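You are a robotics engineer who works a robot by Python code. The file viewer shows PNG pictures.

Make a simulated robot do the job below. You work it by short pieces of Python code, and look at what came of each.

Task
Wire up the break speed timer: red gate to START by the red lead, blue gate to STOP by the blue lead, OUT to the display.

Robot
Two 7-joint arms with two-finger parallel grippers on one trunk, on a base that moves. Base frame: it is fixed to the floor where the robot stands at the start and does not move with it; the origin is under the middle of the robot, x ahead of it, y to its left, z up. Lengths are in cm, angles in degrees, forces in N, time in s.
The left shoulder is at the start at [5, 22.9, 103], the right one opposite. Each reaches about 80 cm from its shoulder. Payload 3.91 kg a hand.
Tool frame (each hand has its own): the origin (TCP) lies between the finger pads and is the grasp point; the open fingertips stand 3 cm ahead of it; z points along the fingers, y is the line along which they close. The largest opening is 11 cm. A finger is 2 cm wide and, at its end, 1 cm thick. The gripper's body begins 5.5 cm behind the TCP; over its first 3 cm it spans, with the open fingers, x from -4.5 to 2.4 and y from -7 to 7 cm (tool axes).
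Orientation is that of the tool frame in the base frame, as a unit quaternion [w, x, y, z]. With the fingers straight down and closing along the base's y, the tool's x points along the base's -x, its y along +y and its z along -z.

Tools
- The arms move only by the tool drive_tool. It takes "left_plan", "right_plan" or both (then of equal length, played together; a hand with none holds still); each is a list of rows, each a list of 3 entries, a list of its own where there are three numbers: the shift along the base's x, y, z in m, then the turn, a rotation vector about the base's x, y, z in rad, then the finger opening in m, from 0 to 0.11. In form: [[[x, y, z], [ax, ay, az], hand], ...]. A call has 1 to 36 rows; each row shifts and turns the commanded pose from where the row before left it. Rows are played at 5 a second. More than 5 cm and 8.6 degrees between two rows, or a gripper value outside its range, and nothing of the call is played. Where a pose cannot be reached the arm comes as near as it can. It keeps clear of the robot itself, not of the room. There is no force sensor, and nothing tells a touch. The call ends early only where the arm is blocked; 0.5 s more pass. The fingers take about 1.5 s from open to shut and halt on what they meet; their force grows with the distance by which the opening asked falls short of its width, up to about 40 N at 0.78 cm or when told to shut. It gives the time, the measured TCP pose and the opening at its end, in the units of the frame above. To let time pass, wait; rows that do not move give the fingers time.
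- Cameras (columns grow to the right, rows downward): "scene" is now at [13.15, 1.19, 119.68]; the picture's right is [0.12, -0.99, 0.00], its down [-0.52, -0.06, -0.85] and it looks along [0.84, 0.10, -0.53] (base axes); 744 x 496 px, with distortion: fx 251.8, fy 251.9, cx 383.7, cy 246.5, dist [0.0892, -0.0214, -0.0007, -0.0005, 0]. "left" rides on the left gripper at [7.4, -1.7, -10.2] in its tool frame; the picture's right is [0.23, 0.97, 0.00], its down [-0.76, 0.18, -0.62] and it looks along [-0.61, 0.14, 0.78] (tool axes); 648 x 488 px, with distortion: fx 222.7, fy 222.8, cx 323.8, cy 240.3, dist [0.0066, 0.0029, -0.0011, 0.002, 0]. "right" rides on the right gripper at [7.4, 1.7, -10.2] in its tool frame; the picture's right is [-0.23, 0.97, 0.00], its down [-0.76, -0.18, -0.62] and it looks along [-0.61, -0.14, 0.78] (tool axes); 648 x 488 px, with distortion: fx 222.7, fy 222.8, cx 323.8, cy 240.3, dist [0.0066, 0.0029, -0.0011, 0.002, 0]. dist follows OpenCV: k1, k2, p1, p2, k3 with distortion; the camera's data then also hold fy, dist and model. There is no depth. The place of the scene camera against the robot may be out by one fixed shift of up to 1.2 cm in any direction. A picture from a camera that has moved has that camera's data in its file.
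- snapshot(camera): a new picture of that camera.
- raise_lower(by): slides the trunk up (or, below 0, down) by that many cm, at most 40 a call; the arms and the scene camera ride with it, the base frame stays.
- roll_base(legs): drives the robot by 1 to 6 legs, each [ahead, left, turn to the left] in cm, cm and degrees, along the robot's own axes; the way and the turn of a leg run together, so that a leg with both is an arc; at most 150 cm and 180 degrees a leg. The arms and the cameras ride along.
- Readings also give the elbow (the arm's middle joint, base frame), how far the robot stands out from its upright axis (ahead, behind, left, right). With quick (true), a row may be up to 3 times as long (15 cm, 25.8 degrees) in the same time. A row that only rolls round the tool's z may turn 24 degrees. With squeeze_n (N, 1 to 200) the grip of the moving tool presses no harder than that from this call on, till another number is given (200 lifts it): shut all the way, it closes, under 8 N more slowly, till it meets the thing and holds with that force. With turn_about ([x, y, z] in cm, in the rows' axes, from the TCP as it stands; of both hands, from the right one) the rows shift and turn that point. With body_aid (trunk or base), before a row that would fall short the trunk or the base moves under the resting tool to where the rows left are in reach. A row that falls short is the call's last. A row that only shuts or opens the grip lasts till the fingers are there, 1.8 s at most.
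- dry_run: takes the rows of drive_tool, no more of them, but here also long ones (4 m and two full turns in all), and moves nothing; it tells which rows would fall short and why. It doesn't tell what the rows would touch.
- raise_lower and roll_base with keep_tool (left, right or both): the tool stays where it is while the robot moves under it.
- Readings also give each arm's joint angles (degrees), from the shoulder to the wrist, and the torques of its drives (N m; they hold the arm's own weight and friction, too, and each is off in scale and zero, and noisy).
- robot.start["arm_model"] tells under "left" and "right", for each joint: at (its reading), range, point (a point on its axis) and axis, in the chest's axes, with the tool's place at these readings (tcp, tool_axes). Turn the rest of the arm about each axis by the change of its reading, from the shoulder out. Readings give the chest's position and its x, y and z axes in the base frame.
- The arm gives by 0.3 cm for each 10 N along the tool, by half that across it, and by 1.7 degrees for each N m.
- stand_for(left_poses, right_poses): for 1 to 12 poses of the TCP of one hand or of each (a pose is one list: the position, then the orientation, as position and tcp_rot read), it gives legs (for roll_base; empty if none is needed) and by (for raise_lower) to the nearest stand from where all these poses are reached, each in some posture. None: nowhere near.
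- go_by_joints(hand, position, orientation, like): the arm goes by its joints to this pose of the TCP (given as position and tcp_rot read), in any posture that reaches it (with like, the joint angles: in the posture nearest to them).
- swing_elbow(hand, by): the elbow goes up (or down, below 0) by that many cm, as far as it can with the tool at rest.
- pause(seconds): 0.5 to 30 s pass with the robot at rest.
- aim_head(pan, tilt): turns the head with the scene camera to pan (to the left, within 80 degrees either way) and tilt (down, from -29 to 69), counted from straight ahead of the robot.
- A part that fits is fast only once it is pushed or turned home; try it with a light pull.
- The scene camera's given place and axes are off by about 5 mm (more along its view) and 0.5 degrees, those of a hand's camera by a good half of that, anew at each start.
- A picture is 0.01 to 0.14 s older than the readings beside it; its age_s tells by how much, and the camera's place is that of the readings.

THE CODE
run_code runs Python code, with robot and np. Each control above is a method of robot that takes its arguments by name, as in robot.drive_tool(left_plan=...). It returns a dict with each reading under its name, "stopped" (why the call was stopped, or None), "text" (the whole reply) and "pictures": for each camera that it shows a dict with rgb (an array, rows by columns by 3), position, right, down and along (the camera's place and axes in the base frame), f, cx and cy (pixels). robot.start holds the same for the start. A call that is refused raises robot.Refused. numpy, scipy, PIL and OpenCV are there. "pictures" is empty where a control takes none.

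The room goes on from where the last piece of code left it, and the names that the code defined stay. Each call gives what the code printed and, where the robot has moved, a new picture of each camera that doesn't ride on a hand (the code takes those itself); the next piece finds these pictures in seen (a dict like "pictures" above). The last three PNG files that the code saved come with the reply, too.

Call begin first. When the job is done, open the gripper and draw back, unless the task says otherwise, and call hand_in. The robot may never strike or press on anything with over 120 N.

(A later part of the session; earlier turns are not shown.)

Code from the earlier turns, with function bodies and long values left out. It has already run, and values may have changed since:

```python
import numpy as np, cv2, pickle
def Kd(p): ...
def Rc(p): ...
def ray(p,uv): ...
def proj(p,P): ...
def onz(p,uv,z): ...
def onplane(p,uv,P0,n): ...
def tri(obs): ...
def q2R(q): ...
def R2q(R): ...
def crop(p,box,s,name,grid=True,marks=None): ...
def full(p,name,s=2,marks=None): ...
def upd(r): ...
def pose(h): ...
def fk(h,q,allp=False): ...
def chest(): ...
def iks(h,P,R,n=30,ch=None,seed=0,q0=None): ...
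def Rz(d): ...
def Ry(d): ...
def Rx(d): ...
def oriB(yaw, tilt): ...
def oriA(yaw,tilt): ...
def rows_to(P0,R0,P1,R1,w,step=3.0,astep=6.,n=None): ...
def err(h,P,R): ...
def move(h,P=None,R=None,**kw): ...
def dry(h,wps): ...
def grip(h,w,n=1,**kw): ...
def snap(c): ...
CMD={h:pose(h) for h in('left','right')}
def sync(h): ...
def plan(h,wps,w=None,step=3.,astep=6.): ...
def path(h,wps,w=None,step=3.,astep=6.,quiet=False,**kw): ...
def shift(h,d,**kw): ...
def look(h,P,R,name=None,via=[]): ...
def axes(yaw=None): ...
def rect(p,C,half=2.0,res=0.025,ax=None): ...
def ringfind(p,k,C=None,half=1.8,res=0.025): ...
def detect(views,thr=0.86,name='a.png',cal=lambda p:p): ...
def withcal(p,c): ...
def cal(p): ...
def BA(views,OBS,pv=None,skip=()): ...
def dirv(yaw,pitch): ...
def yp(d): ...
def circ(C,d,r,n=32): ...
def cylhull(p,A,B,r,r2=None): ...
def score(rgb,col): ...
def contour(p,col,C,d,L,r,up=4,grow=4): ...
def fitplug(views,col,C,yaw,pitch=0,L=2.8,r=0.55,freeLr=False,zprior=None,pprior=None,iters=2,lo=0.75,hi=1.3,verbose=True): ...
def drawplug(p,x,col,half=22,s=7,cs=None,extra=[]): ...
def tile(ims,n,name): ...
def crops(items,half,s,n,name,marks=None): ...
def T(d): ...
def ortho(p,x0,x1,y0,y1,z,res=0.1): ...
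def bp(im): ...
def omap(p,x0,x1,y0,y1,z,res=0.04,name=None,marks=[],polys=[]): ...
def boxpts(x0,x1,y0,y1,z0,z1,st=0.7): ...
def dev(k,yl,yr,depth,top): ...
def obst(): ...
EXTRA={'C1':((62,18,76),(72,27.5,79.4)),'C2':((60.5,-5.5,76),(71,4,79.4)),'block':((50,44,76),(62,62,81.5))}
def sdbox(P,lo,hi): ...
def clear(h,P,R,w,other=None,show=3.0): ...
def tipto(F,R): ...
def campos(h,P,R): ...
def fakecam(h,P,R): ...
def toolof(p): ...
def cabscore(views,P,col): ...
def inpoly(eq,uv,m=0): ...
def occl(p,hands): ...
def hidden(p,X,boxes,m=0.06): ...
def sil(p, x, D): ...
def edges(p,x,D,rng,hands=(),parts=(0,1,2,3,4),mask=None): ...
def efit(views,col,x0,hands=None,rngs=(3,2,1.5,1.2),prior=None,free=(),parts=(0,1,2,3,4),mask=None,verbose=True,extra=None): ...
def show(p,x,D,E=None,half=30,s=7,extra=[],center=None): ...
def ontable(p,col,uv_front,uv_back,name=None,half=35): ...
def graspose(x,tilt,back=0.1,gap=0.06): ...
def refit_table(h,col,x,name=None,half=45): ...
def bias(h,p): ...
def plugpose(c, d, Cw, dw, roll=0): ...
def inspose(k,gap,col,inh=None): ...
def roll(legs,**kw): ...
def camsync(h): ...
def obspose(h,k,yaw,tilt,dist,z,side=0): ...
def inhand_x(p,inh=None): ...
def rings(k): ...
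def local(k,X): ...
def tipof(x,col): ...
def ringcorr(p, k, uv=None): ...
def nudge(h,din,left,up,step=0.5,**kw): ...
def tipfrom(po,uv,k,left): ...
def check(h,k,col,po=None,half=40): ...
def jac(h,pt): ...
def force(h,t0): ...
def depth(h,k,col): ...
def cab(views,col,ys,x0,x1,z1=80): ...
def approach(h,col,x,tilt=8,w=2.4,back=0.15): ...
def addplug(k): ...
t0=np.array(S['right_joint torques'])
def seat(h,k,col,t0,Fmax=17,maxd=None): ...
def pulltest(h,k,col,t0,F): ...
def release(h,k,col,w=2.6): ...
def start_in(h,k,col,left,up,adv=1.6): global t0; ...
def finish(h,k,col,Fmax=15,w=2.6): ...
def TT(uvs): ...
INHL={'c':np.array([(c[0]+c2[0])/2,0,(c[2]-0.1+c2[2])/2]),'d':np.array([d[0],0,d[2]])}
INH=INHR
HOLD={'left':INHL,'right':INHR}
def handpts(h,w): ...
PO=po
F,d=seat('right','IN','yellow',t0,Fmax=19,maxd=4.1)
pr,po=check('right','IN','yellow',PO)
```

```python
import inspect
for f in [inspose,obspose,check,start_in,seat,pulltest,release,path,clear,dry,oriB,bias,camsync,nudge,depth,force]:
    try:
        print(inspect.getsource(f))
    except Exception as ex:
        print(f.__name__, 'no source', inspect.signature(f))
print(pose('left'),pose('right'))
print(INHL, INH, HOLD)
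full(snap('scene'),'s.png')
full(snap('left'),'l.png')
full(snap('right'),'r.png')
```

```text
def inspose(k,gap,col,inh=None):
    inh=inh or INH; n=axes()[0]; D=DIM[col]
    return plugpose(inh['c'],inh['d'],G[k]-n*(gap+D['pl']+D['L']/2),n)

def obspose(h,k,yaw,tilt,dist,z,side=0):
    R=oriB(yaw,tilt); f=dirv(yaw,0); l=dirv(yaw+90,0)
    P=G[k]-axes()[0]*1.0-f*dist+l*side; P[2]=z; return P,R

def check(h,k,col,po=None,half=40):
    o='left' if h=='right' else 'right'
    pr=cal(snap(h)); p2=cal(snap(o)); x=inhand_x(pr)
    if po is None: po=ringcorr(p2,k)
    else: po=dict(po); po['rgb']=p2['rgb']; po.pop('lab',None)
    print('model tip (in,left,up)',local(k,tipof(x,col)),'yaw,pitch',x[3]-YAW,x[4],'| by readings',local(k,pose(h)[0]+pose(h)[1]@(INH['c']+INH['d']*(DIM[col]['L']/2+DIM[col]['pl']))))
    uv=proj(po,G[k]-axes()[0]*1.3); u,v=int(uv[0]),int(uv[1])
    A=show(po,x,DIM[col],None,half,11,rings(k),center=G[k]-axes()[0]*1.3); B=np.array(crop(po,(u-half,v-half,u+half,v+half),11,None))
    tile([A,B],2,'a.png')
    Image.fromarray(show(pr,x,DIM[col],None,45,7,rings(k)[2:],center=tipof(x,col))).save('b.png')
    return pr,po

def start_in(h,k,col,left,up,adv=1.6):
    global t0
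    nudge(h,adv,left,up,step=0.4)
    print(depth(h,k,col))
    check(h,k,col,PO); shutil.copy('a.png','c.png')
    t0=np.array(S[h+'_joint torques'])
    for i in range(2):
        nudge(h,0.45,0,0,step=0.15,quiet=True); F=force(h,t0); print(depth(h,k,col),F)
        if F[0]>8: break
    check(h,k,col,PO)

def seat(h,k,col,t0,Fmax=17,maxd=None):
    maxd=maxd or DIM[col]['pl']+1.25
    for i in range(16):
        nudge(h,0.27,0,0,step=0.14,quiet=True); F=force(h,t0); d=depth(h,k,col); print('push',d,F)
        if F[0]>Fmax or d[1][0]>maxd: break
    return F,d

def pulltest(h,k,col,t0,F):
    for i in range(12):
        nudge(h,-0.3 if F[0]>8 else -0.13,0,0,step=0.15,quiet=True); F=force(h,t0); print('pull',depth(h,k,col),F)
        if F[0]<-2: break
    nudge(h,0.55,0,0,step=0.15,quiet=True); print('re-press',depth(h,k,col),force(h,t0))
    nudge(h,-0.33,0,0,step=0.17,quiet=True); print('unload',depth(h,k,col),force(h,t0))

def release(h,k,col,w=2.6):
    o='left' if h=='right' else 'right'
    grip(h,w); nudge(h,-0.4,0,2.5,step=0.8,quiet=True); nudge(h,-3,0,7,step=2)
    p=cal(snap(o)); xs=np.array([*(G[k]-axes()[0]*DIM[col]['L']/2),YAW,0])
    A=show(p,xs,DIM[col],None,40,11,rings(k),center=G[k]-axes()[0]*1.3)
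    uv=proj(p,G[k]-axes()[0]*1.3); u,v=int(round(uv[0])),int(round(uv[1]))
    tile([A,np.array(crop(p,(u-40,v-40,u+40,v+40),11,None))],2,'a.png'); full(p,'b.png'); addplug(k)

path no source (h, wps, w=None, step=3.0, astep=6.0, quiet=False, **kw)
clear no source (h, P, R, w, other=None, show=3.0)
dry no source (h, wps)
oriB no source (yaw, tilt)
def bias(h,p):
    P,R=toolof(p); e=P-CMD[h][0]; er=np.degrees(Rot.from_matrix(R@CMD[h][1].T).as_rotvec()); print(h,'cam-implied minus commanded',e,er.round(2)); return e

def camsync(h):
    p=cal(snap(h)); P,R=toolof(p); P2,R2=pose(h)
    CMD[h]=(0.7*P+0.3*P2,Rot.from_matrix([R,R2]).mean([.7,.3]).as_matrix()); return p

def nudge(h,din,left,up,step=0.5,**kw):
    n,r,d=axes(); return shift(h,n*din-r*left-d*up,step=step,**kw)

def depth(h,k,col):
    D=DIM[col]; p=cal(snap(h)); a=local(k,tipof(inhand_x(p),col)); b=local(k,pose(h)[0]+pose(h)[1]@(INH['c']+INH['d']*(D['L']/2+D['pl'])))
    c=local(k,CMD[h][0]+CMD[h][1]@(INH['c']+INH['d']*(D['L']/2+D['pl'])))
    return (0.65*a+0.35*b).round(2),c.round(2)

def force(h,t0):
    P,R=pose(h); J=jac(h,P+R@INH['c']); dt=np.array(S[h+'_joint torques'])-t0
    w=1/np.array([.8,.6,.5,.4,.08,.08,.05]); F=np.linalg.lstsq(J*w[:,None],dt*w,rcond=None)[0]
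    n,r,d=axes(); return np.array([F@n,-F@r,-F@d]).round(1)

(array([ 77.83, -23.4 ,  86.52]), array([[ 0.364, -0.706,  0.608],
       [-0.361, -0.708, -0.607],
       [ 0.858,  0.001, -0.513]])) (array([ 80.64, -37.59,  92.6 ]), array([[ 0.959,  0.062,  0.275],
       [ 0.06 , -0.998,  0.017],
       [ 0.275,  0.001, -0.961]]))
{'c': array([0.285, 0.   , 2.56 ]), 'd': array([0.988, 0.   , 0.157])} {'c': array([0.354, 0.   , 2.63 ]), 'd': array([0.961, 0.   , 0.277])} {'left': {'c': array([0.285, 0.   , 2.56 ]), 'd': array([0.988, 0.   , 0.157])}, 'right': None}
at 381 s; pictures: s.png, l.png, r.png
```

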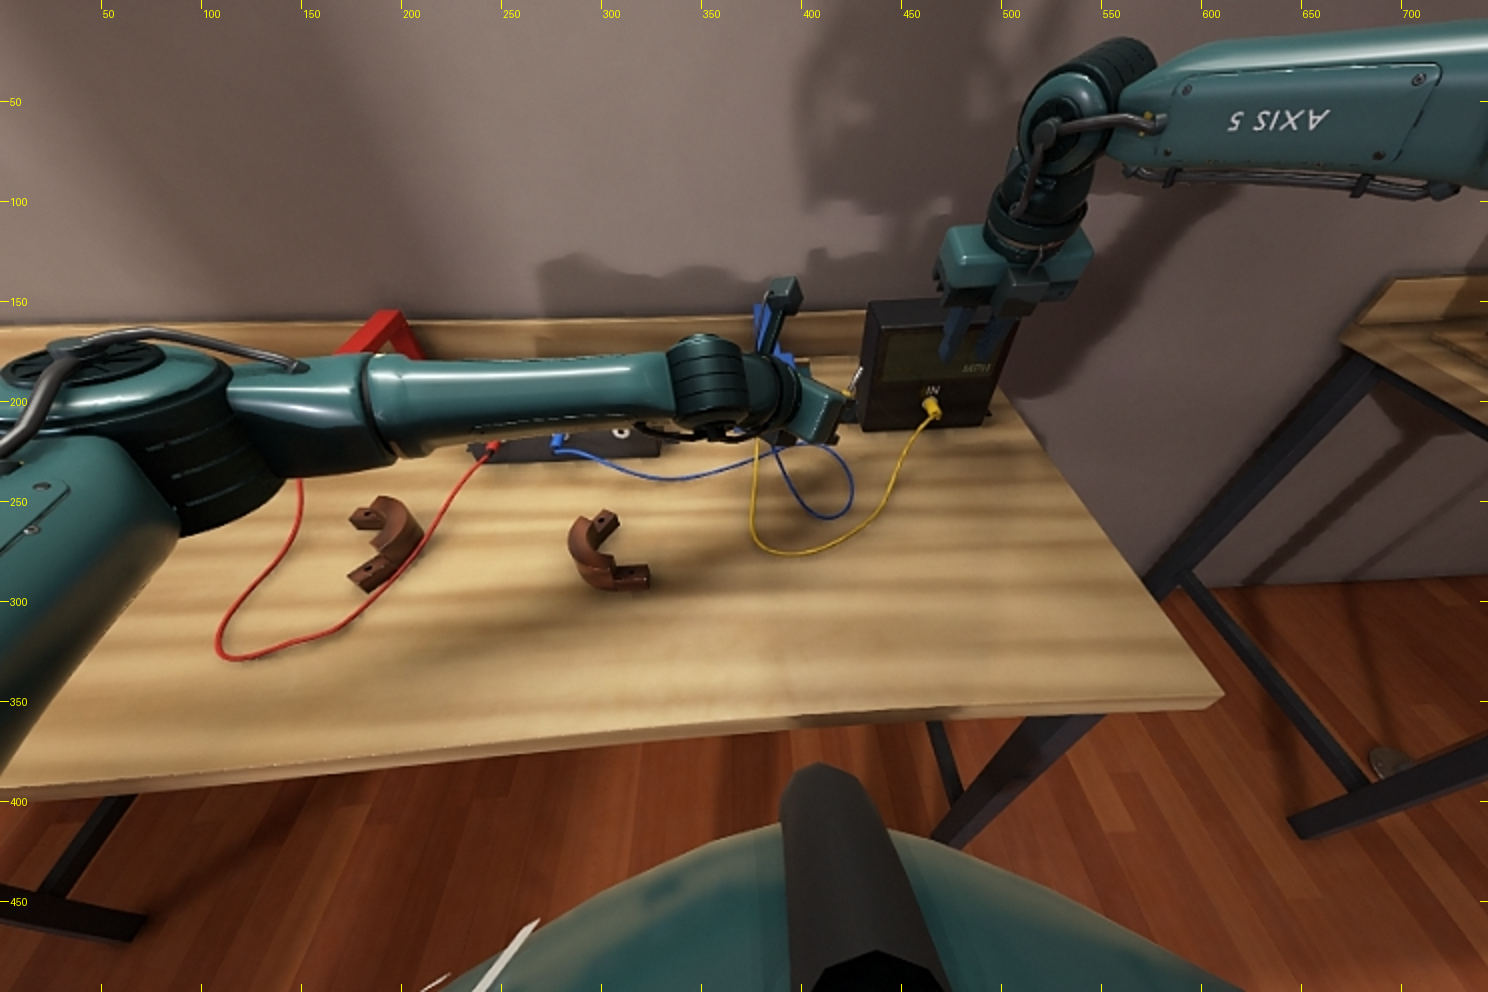

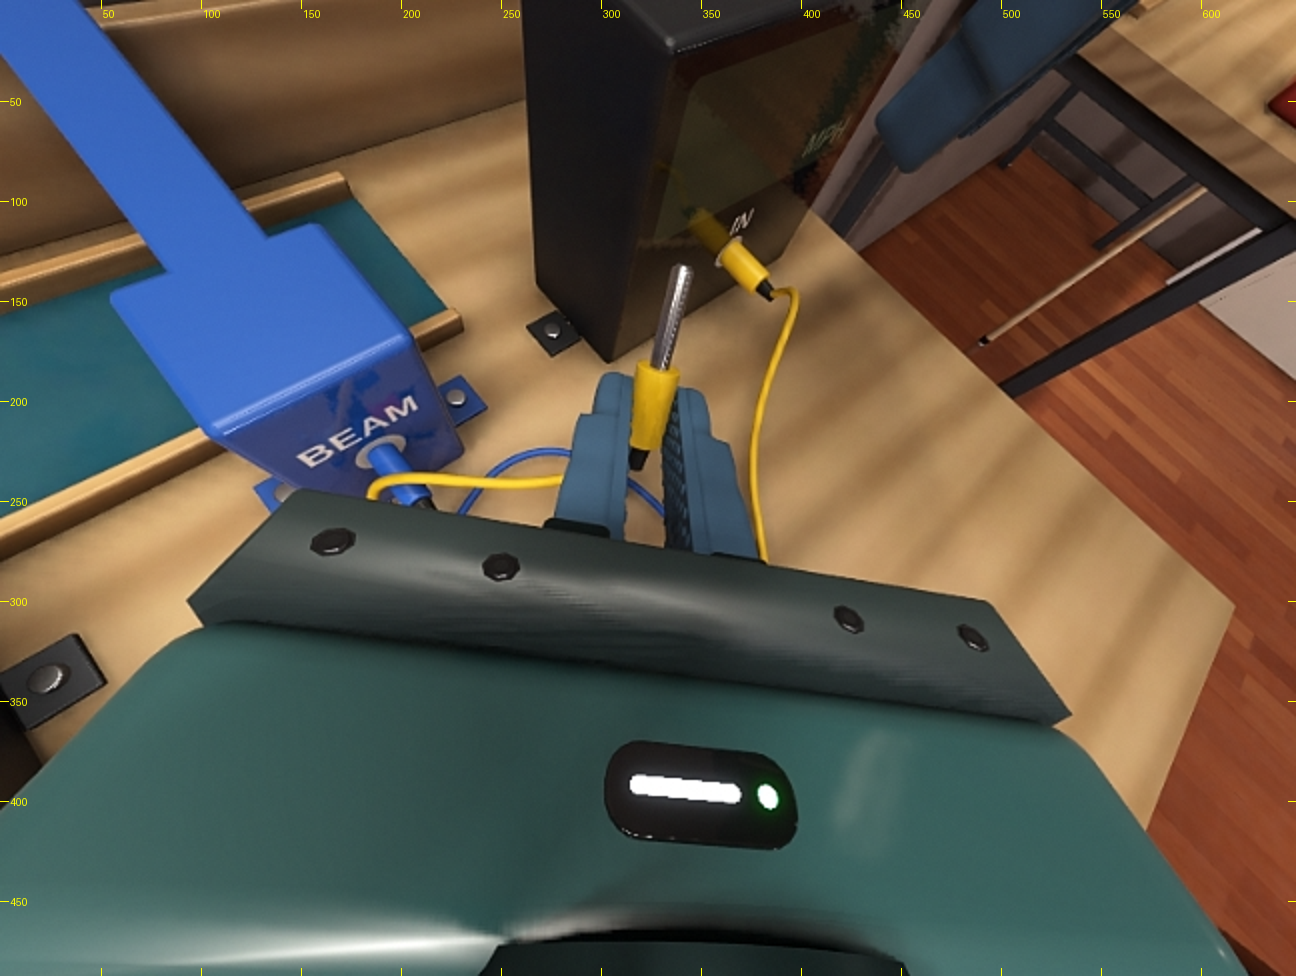

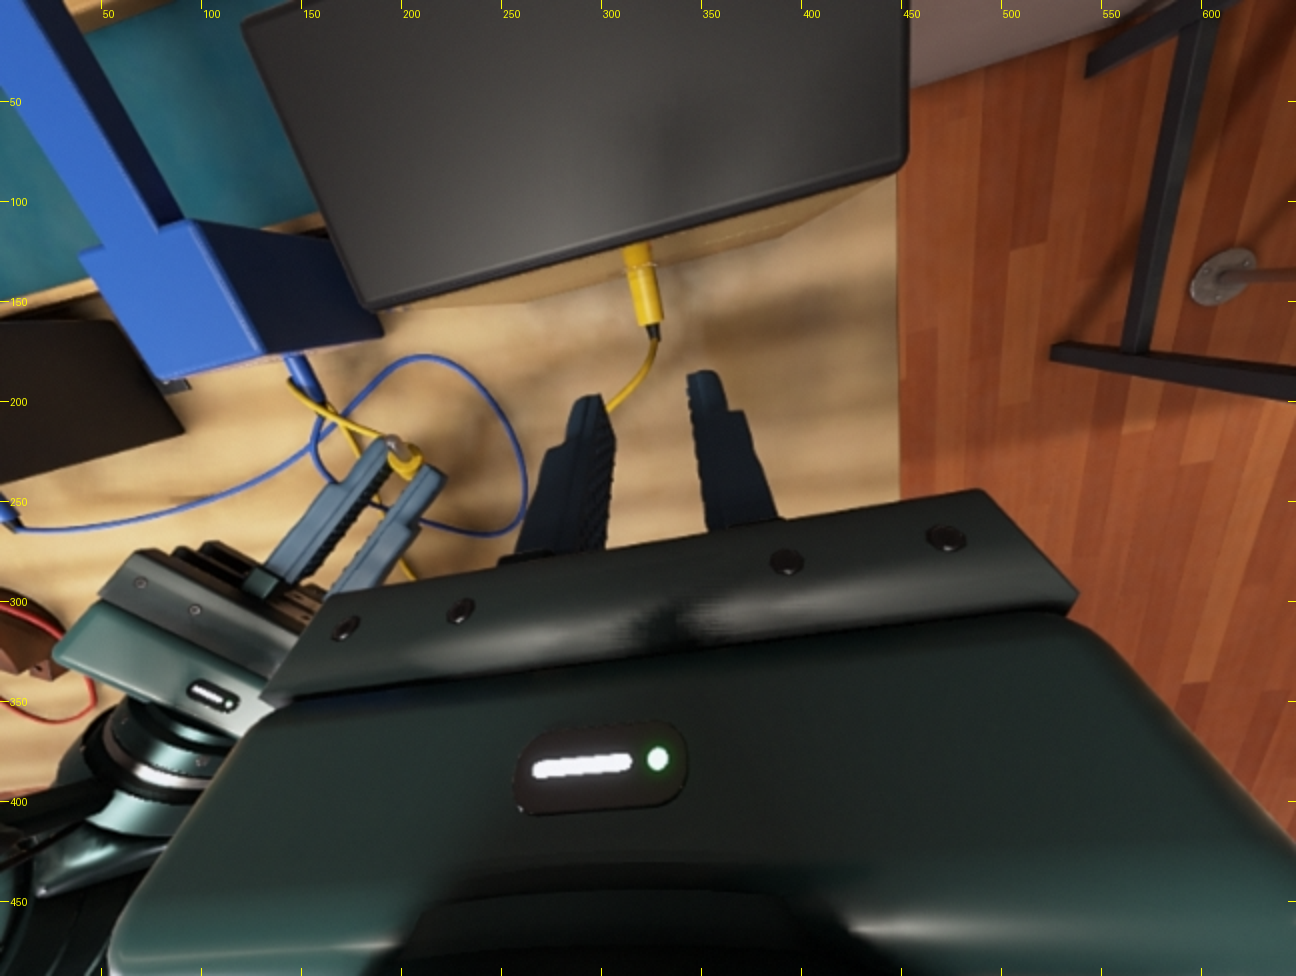

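```python
INH=INHL
P,R=inspose('OUT',1.5,'yellow'); print(P,R)
print(clear('left',P,R,1.3))
wl=[(np.array([73,-21,91.]),oriB(-40,52)),(np.array([72,-12,100.]),oriB(-15,30)),(P+[-1,0,10],R),(P,R)]
for w in wl: print(clear('left',w[0],w[1],1.3,other=(*CMD['right'],2.8),show=3))
print(dry('left',wl))
Po,Ro=obspose('right','OUT',66,62,11,85.5,1.3); print(Po)
print(clear('right',Po,Ro,2,other=(P,R,1.3),show=5))
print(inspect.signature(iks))
print(EXTRA if len(str(EXTRA))<1500 else len(EXTRA))
```

```text
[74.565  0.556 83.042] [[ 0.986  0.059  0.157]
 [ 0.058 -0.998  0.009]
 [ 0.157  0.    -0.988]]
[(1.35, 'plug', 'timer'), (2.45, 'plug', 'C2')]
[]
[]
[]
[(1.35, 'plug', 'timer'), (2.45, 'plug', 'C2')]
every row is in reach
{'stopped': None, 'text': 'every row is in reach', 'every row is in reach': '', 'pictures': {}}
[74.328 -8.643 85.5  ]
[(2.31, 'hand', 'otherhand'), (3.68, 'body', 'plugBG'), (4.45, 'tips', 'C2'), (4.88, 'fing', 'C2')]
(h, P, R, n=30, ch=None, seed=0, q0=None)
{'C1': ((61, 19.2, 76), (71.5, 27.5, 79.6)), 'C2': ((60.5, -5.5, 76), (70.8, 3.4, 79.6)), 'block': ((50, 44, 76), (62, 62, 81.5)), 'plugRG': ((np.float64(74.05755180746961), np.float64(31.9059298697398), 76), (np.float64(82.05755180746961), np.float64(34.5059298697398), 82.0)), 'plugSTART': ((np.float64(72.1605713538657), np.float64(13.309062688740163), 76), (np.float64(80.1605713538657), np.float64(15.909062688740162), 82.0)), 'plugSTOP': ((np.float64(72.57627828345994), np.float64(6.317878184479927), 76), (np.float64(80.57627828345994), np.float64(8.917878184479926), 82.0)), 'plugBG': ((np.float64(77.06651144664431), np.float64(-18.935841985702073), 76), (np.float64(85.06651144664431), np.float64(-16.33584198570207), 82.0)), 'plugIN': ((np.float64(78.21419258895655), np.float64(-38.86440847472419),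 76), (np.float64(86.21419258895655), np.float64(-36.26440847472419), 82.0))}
at 381 s; pictures: scene
```

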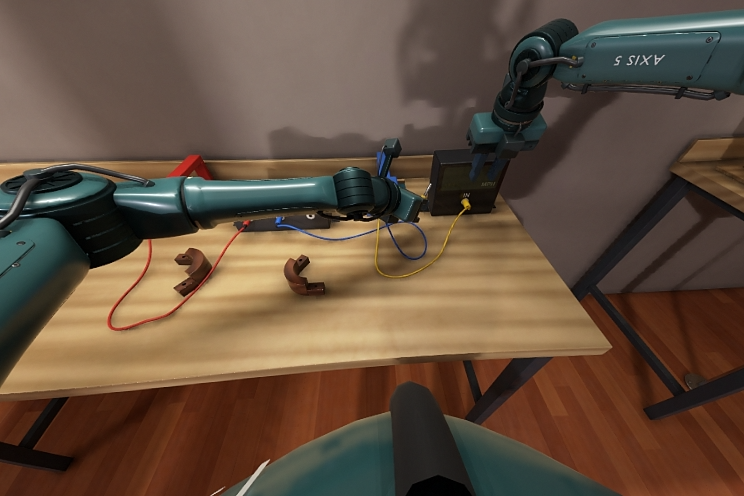

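```python
path('left',wl[:2],step=2.5)
full(snap('scene'),'s0.png')
path('left',[wl[2]],step=2.5)
full(snap('scene'),'s.png'); full(snap('left'),'l.png')
```

```text
left at [71.92, -12.1, 100.03] err [-0.08 -0.1   0.03] [-0.1 -0.   0.2] w 1.27 q [109.6, 27.8, -90.1, 98.8, -96.6, 79.9, 58.2]
left at [73.52, 0.53, 92.9] err [-0.045 -0.026 -0.142] [0.3 0.1 0.2] w 1.27 q [103.3, 36.7, -93.6, 88.2, -87.1, 89.7, 55.0]
at 385 s; pictures: scene, s0.png, s.png, l.png
```

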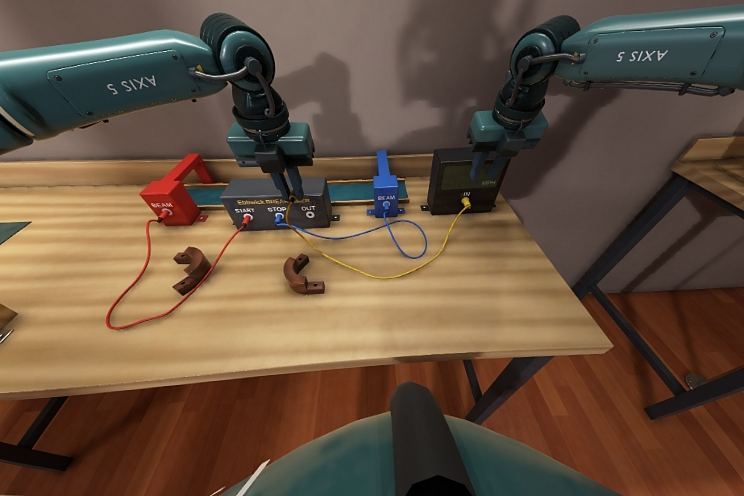

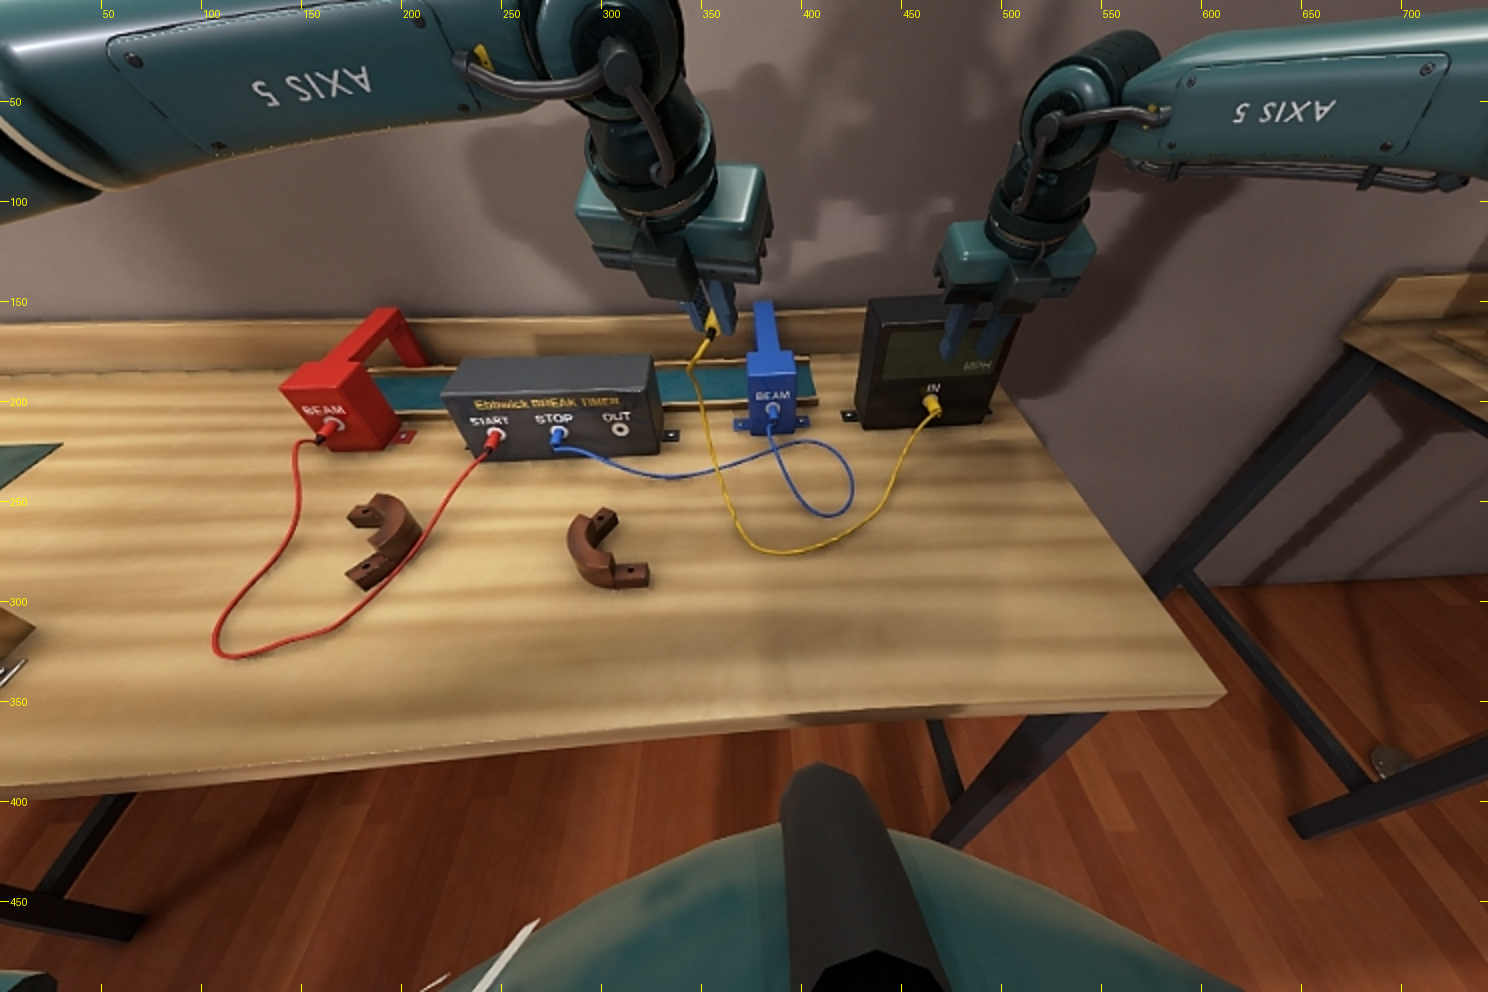

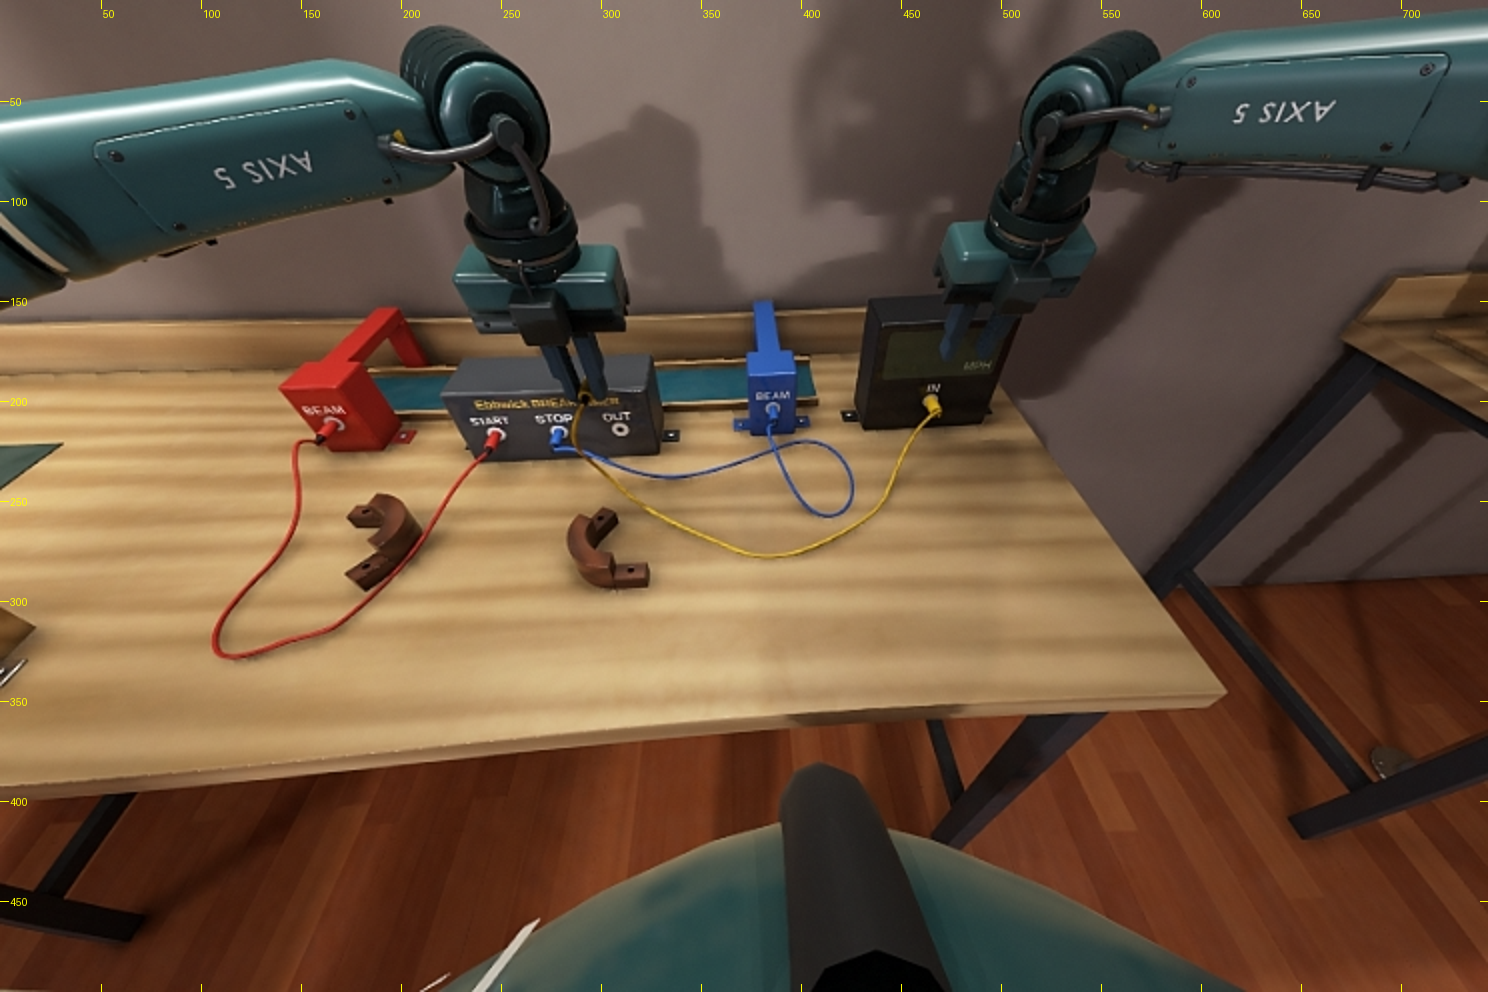

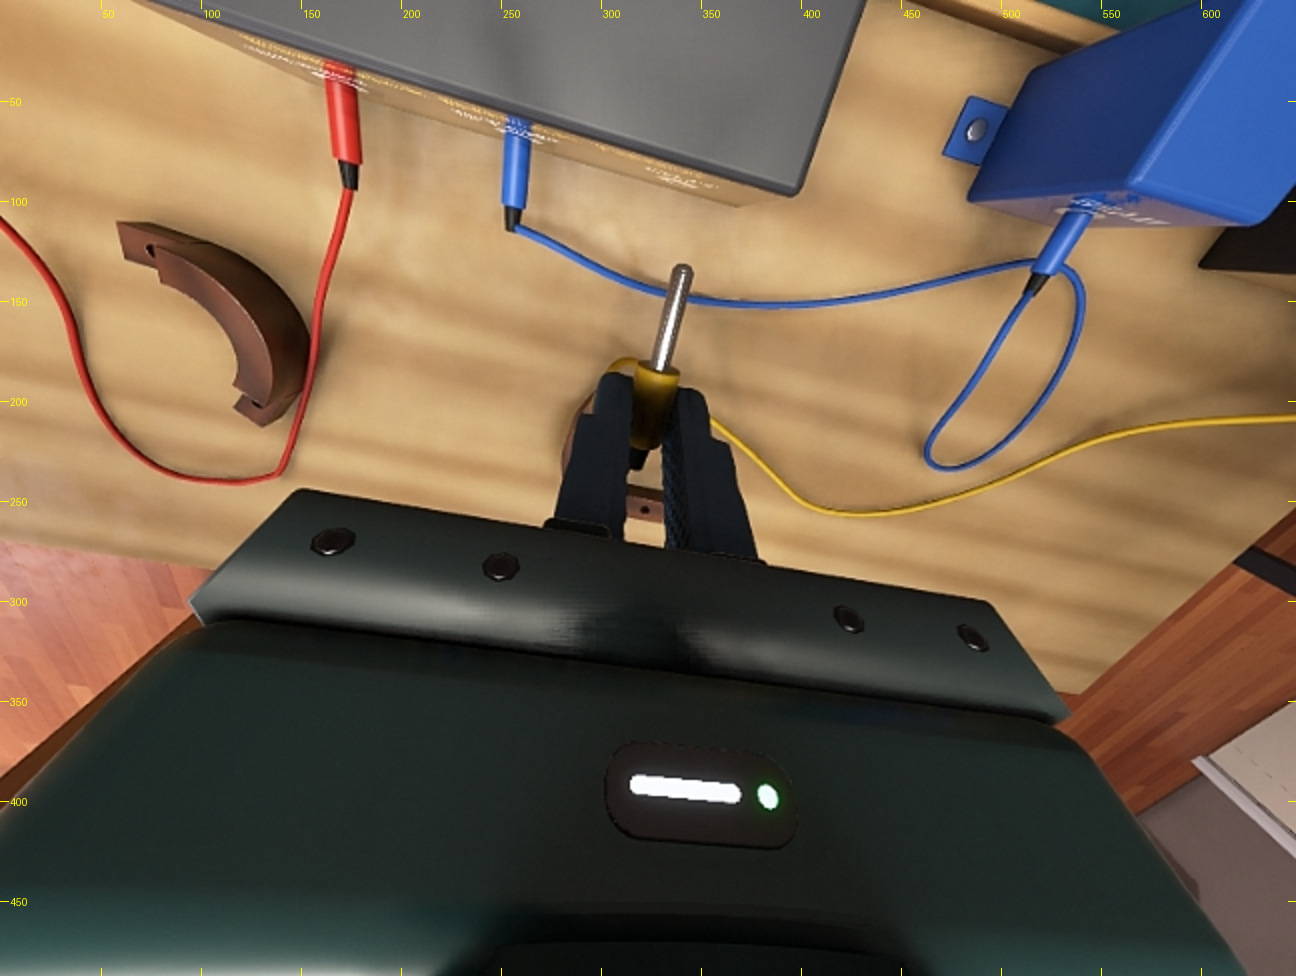

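```python
path('left',[(P+[-0.3,0,2],R),(P,R)],step=1.5)
e=bias('left',cal(snap('left'))); e=0.6*e+0.4*(pose('left')[0]-CMD['left'][0]); print(e)
path('left',[(P-e,R)],step=1)
Po,Ro=obspose('right','OUT',66,62,11.5,85.5,1.0)
wr=[(np.array([75,-34,96.]),oriB(20,25)),(np.array([71,-19,94.]),oriB(55,50)),(Po+[-1.5,-3.5,3],Ro),(Po,Ro)]
for w in wr: print(clear('right',w[0],w[1],2.8,other=(*CMD['left'],1.3),show=5))
print(dry('right',wr)['text'])
full(snap('left'),'l.png')
```

```text
left at [74.57, 0.56, 83.06] err [0.005 0.004 0.018] [-0.2  0.1  0.2] w 1.27 q [93.2, 36.4, -97.8, 87.4, -94.5, 78.9, 55.4]
left cam-implied minus commanded [-0.103  0.037 -0.075] [-0.02 -0.09  0.21]
[-0.06   0.024 -0.038]
left at [74.58, 0.57, 83.04] err [-0.045  0.037 -0.039] [-0.2 -0.   0.2] w 1.27 q [93.2, 36.4, -97.8, 87.4, -94.6, 78.8, 55.5]
[]
[]
[(3.27, 'hand', 'otherhand')]
[(2.47, 'hand', 'otherhand'), (3.63, 'body', 'plugBG'), (4.34, 'tips', 'C2'), (4.95, 'fing', 'C2')]
every row is in reach
every row is in reach
at 387 s; pictures: scene, l.png
```

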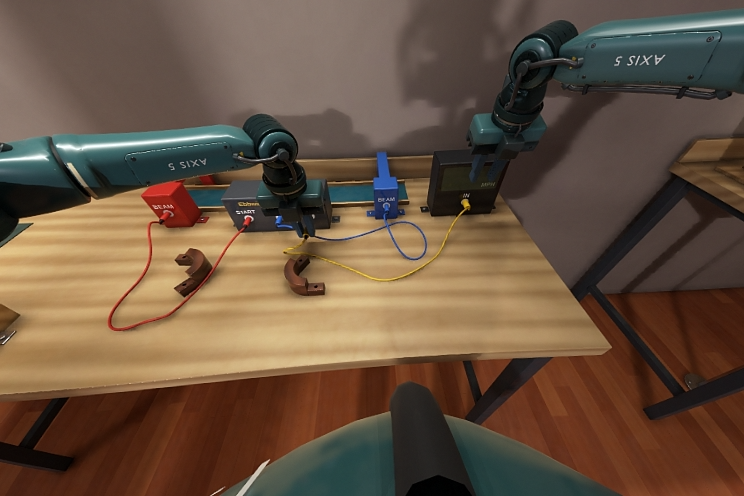

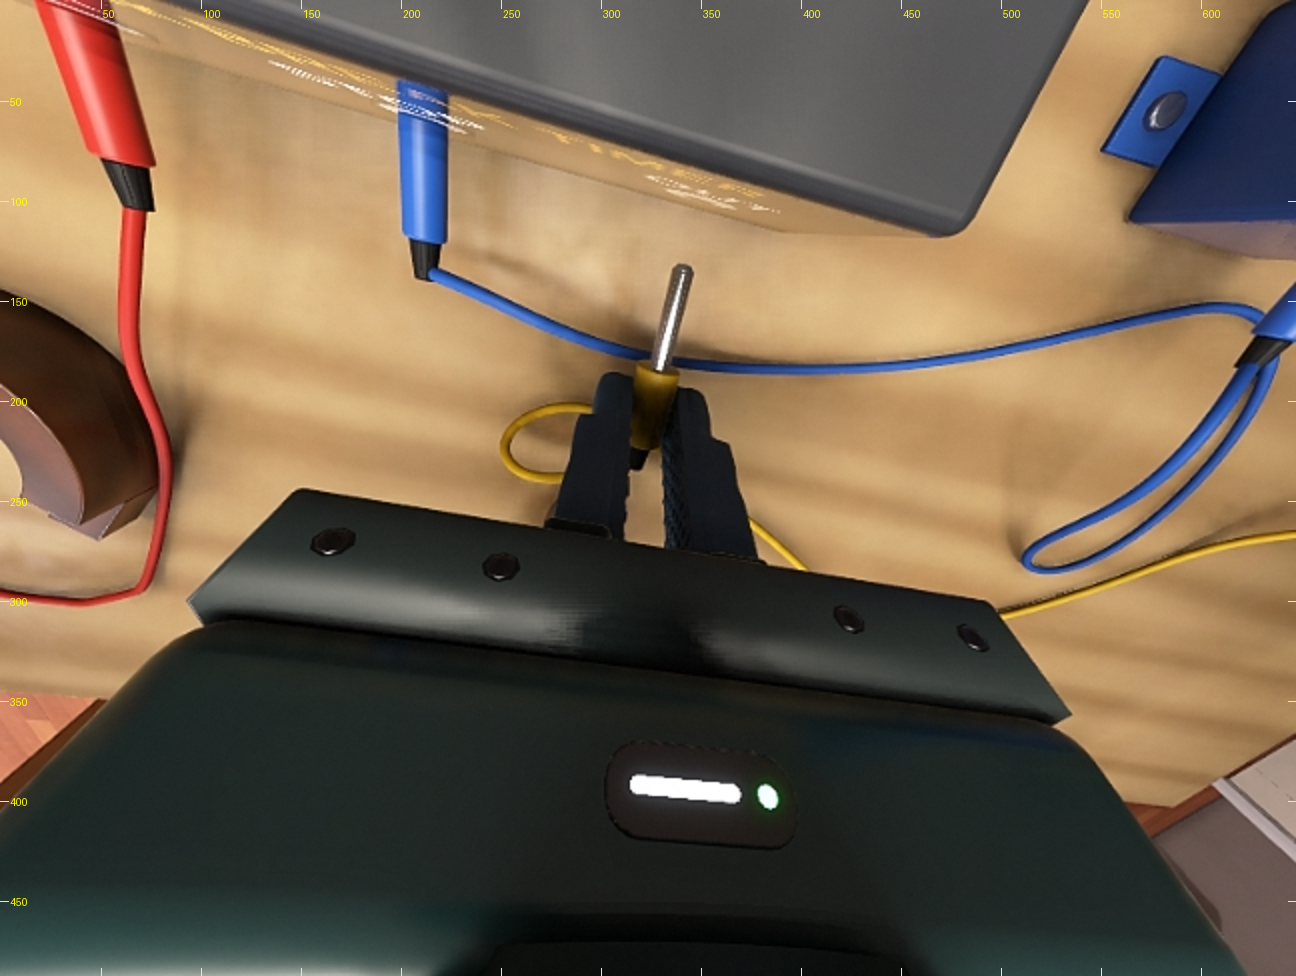

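```python
n=axes()[0]
for adv in (0,2,4.5,5.5): print(adv,clear('right',Po,Ro,2.8,other=(P+n*adv,R,2.8),show=3.5), clear('left',P+n*adv,R,2.8,show=2.5))
path('right',wr[:3],step=3)
full(snap('right'),'r.png')
```

```text
0 [(2.47, 'hand', 'otherhand')] [(1.35, 'plug', 'timer'), (2.45, 'plug', 'C2')]
2 [(2.69, 'hand', 'otherhand')] [(-0.65, 'plug', 'timer'), (2.48, 'fing', 'plugSTOP')]
4.5 [(3.47, 'hand', 'otherhand')] [(-3.15, 'plug', 'timer'), (0.48, 'tips', 'timer'), (0.76, 'fing', 'timer'), (2.33, 'fing', 'plugSTOP')]
5.5 [(3.49, 'hand', 'otherhand')] [(-3.55, 'plug', 'timer'), (-0.52, 'tips', 'timer'), (-0.24, 'fing', 'timer'), (2.31, 'fing', 'plugSTOP')]
right at [72.92, -12.71, 88.66] err [0.021 0.011 0.16 ] [ 0.2 -0.2 -0.1] w 2.73 q [96.2, 29.2, -108.4, 97.5, -91.0, 11.8, 4.9]
at 391 s; pictures: scene, r.png
```

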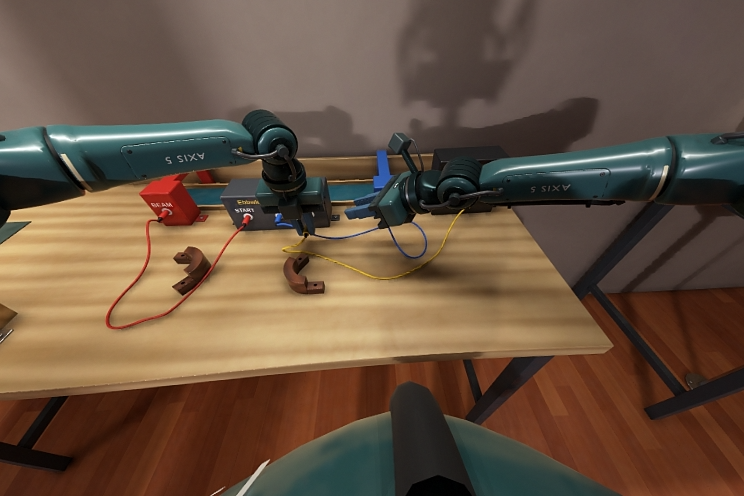

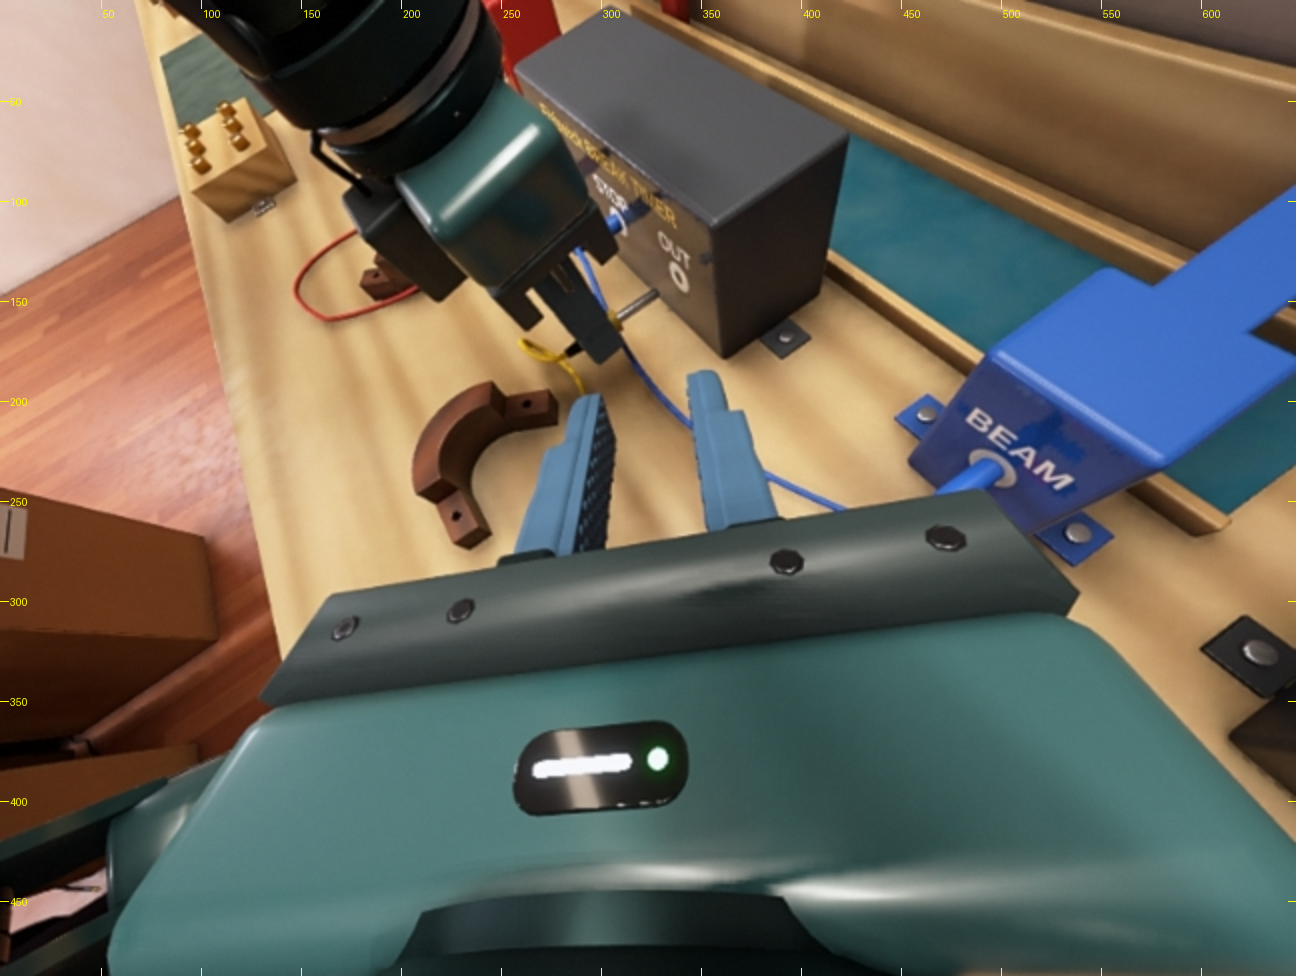

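```python
path('right',[(Po+[-0.3,-0.7,0],Ro)],step=1.5)
pr,po=check('left','OUT','yellow'); PO=po
full(po,'r.png')
```

```text
right at [74.01, -9.95, 85.45] err [-0.089 -0.029 -0.05 ] [ 0.3 -0.2 -0.2] w 2.73 q [92.2, 23.1, -108.9, 90.9, -95.6, 9.7, 7.9]
ring [339.831 134.247] score 0.93 pred [340.791 132.948]
model tip (in,left,up) [-1.445 -0.102  0.113] yaw,pitch 0.1922872682598311 0.05146039137025207 | by readings [-1.496 -0.2    0.03 ]
at 392 s; pictures: scene, a.png, b.png, r.png
```

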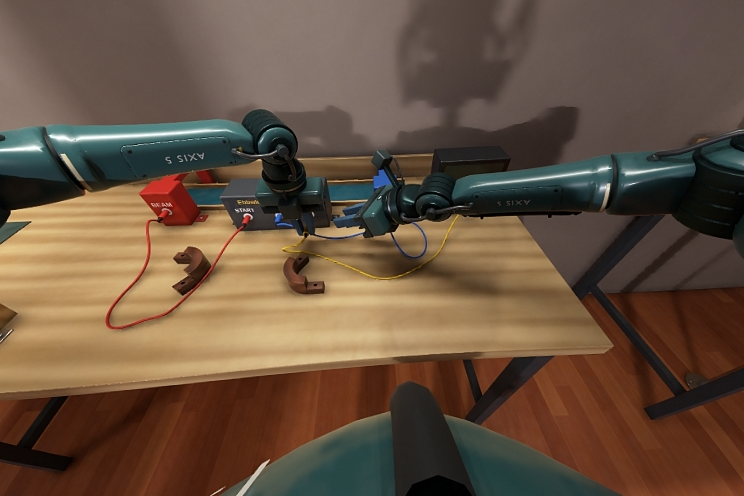

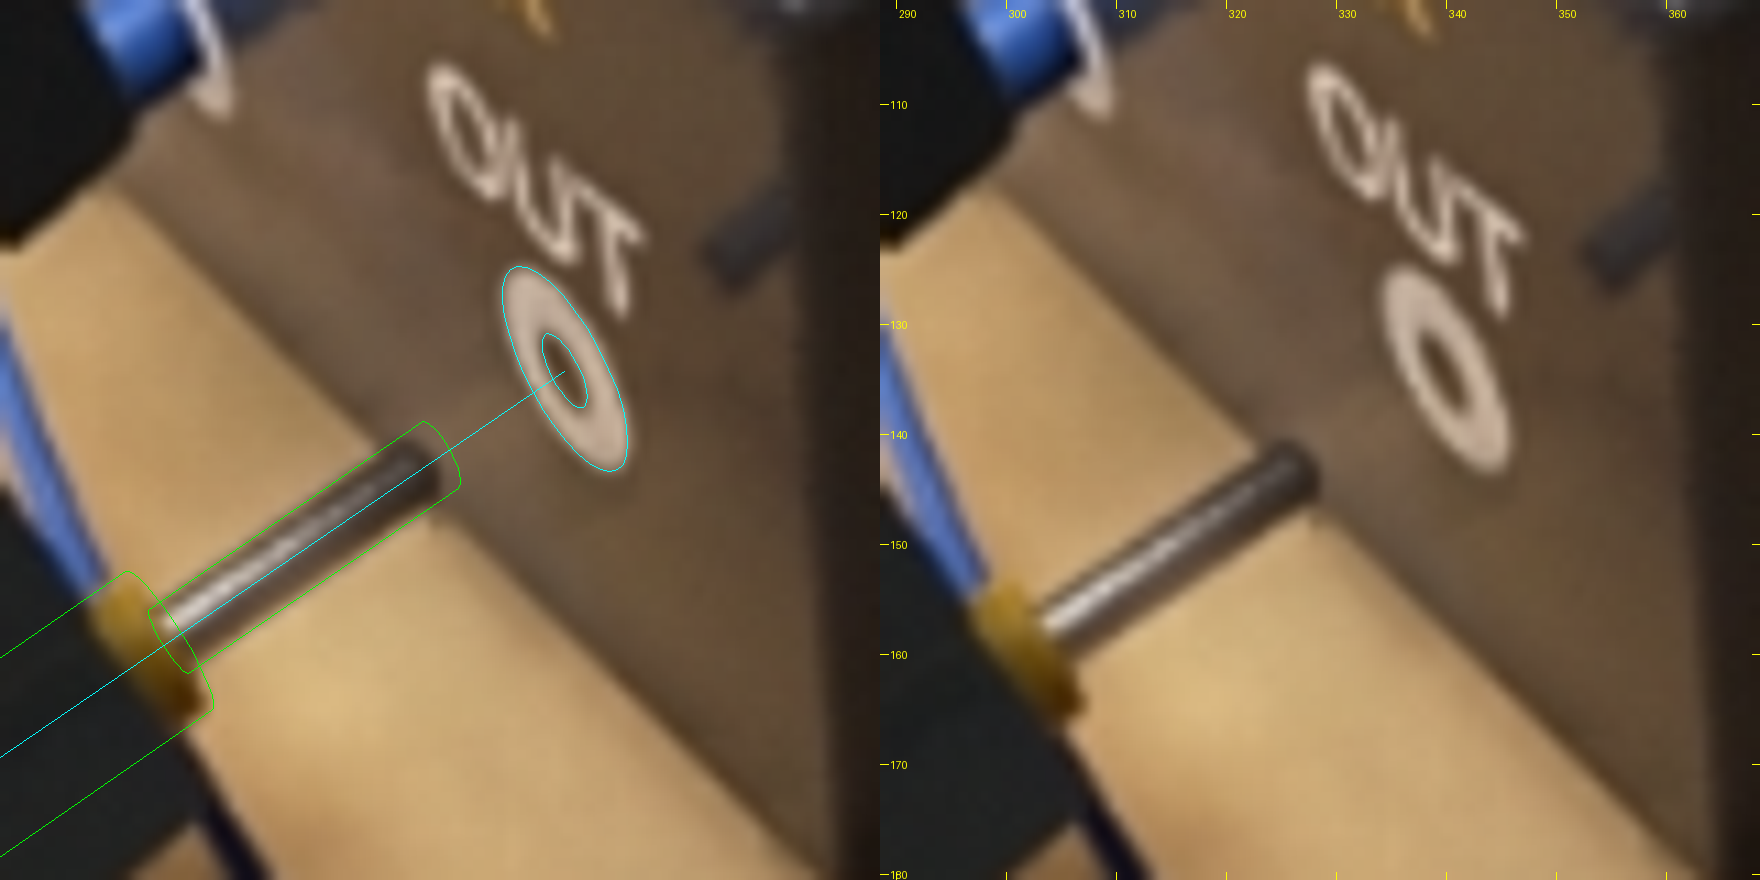

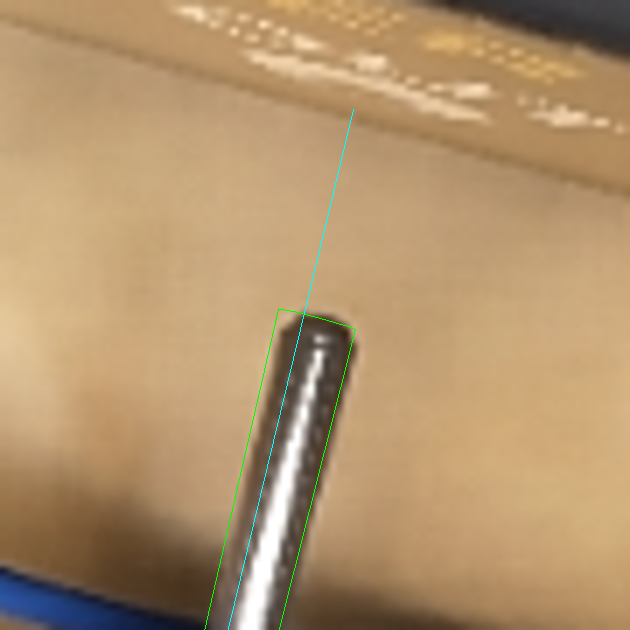

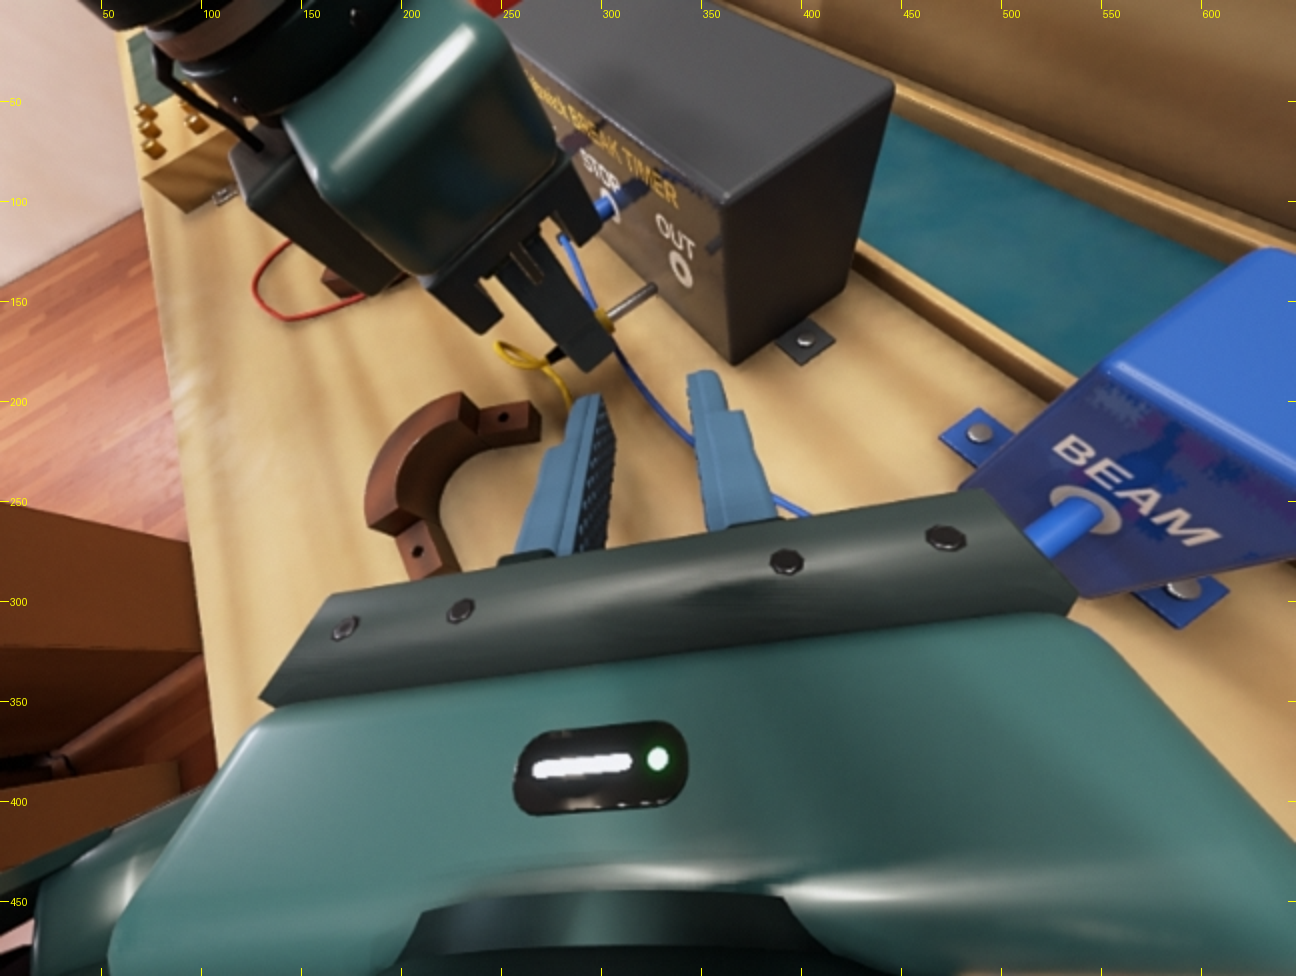

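```python
start_in('left','OUT','yellow',0.09,-0.08,adv=1.25)
```

```text
left at [75.84, 0.65, 82.9] err [-0.027 -0.046 -0.099] [-0.3  0.1  0.2] w 1.27 q [95.1, 34.8, -100.0, 83.9, -92.2, 77.8, 53.3]
(array([-0.28,  0.12, -0.09]), array([-0.19,  0.06, -0.04]))
model tip (in,left,up) [-0.31   0.174 -0.056] yaw,pitch 0.14119796932617712 -0.00040090461798530984 | by readings [-0.226  0.019 -0.15 ]
(array([ 0.25,  0.07, -0.  ]), array([ 0.26,  0.06, -0.04])) [ 0.5 -0.3 -1.1]
(array([ 0.72,  0.04, -0.07]), array([ 0.71,  0.06, -0.04])) [ 0.6 -0.2 -0.9]
model tip (in,left,up) [ 0.735  0.1   -0.046] yaw,pitch 0.18851503211782017 0.10804169926519507 | by readings [ 0.681 -0.059 -0.11 ]
at 395 s; pictures: scene, c.png, a.png, b.png
```

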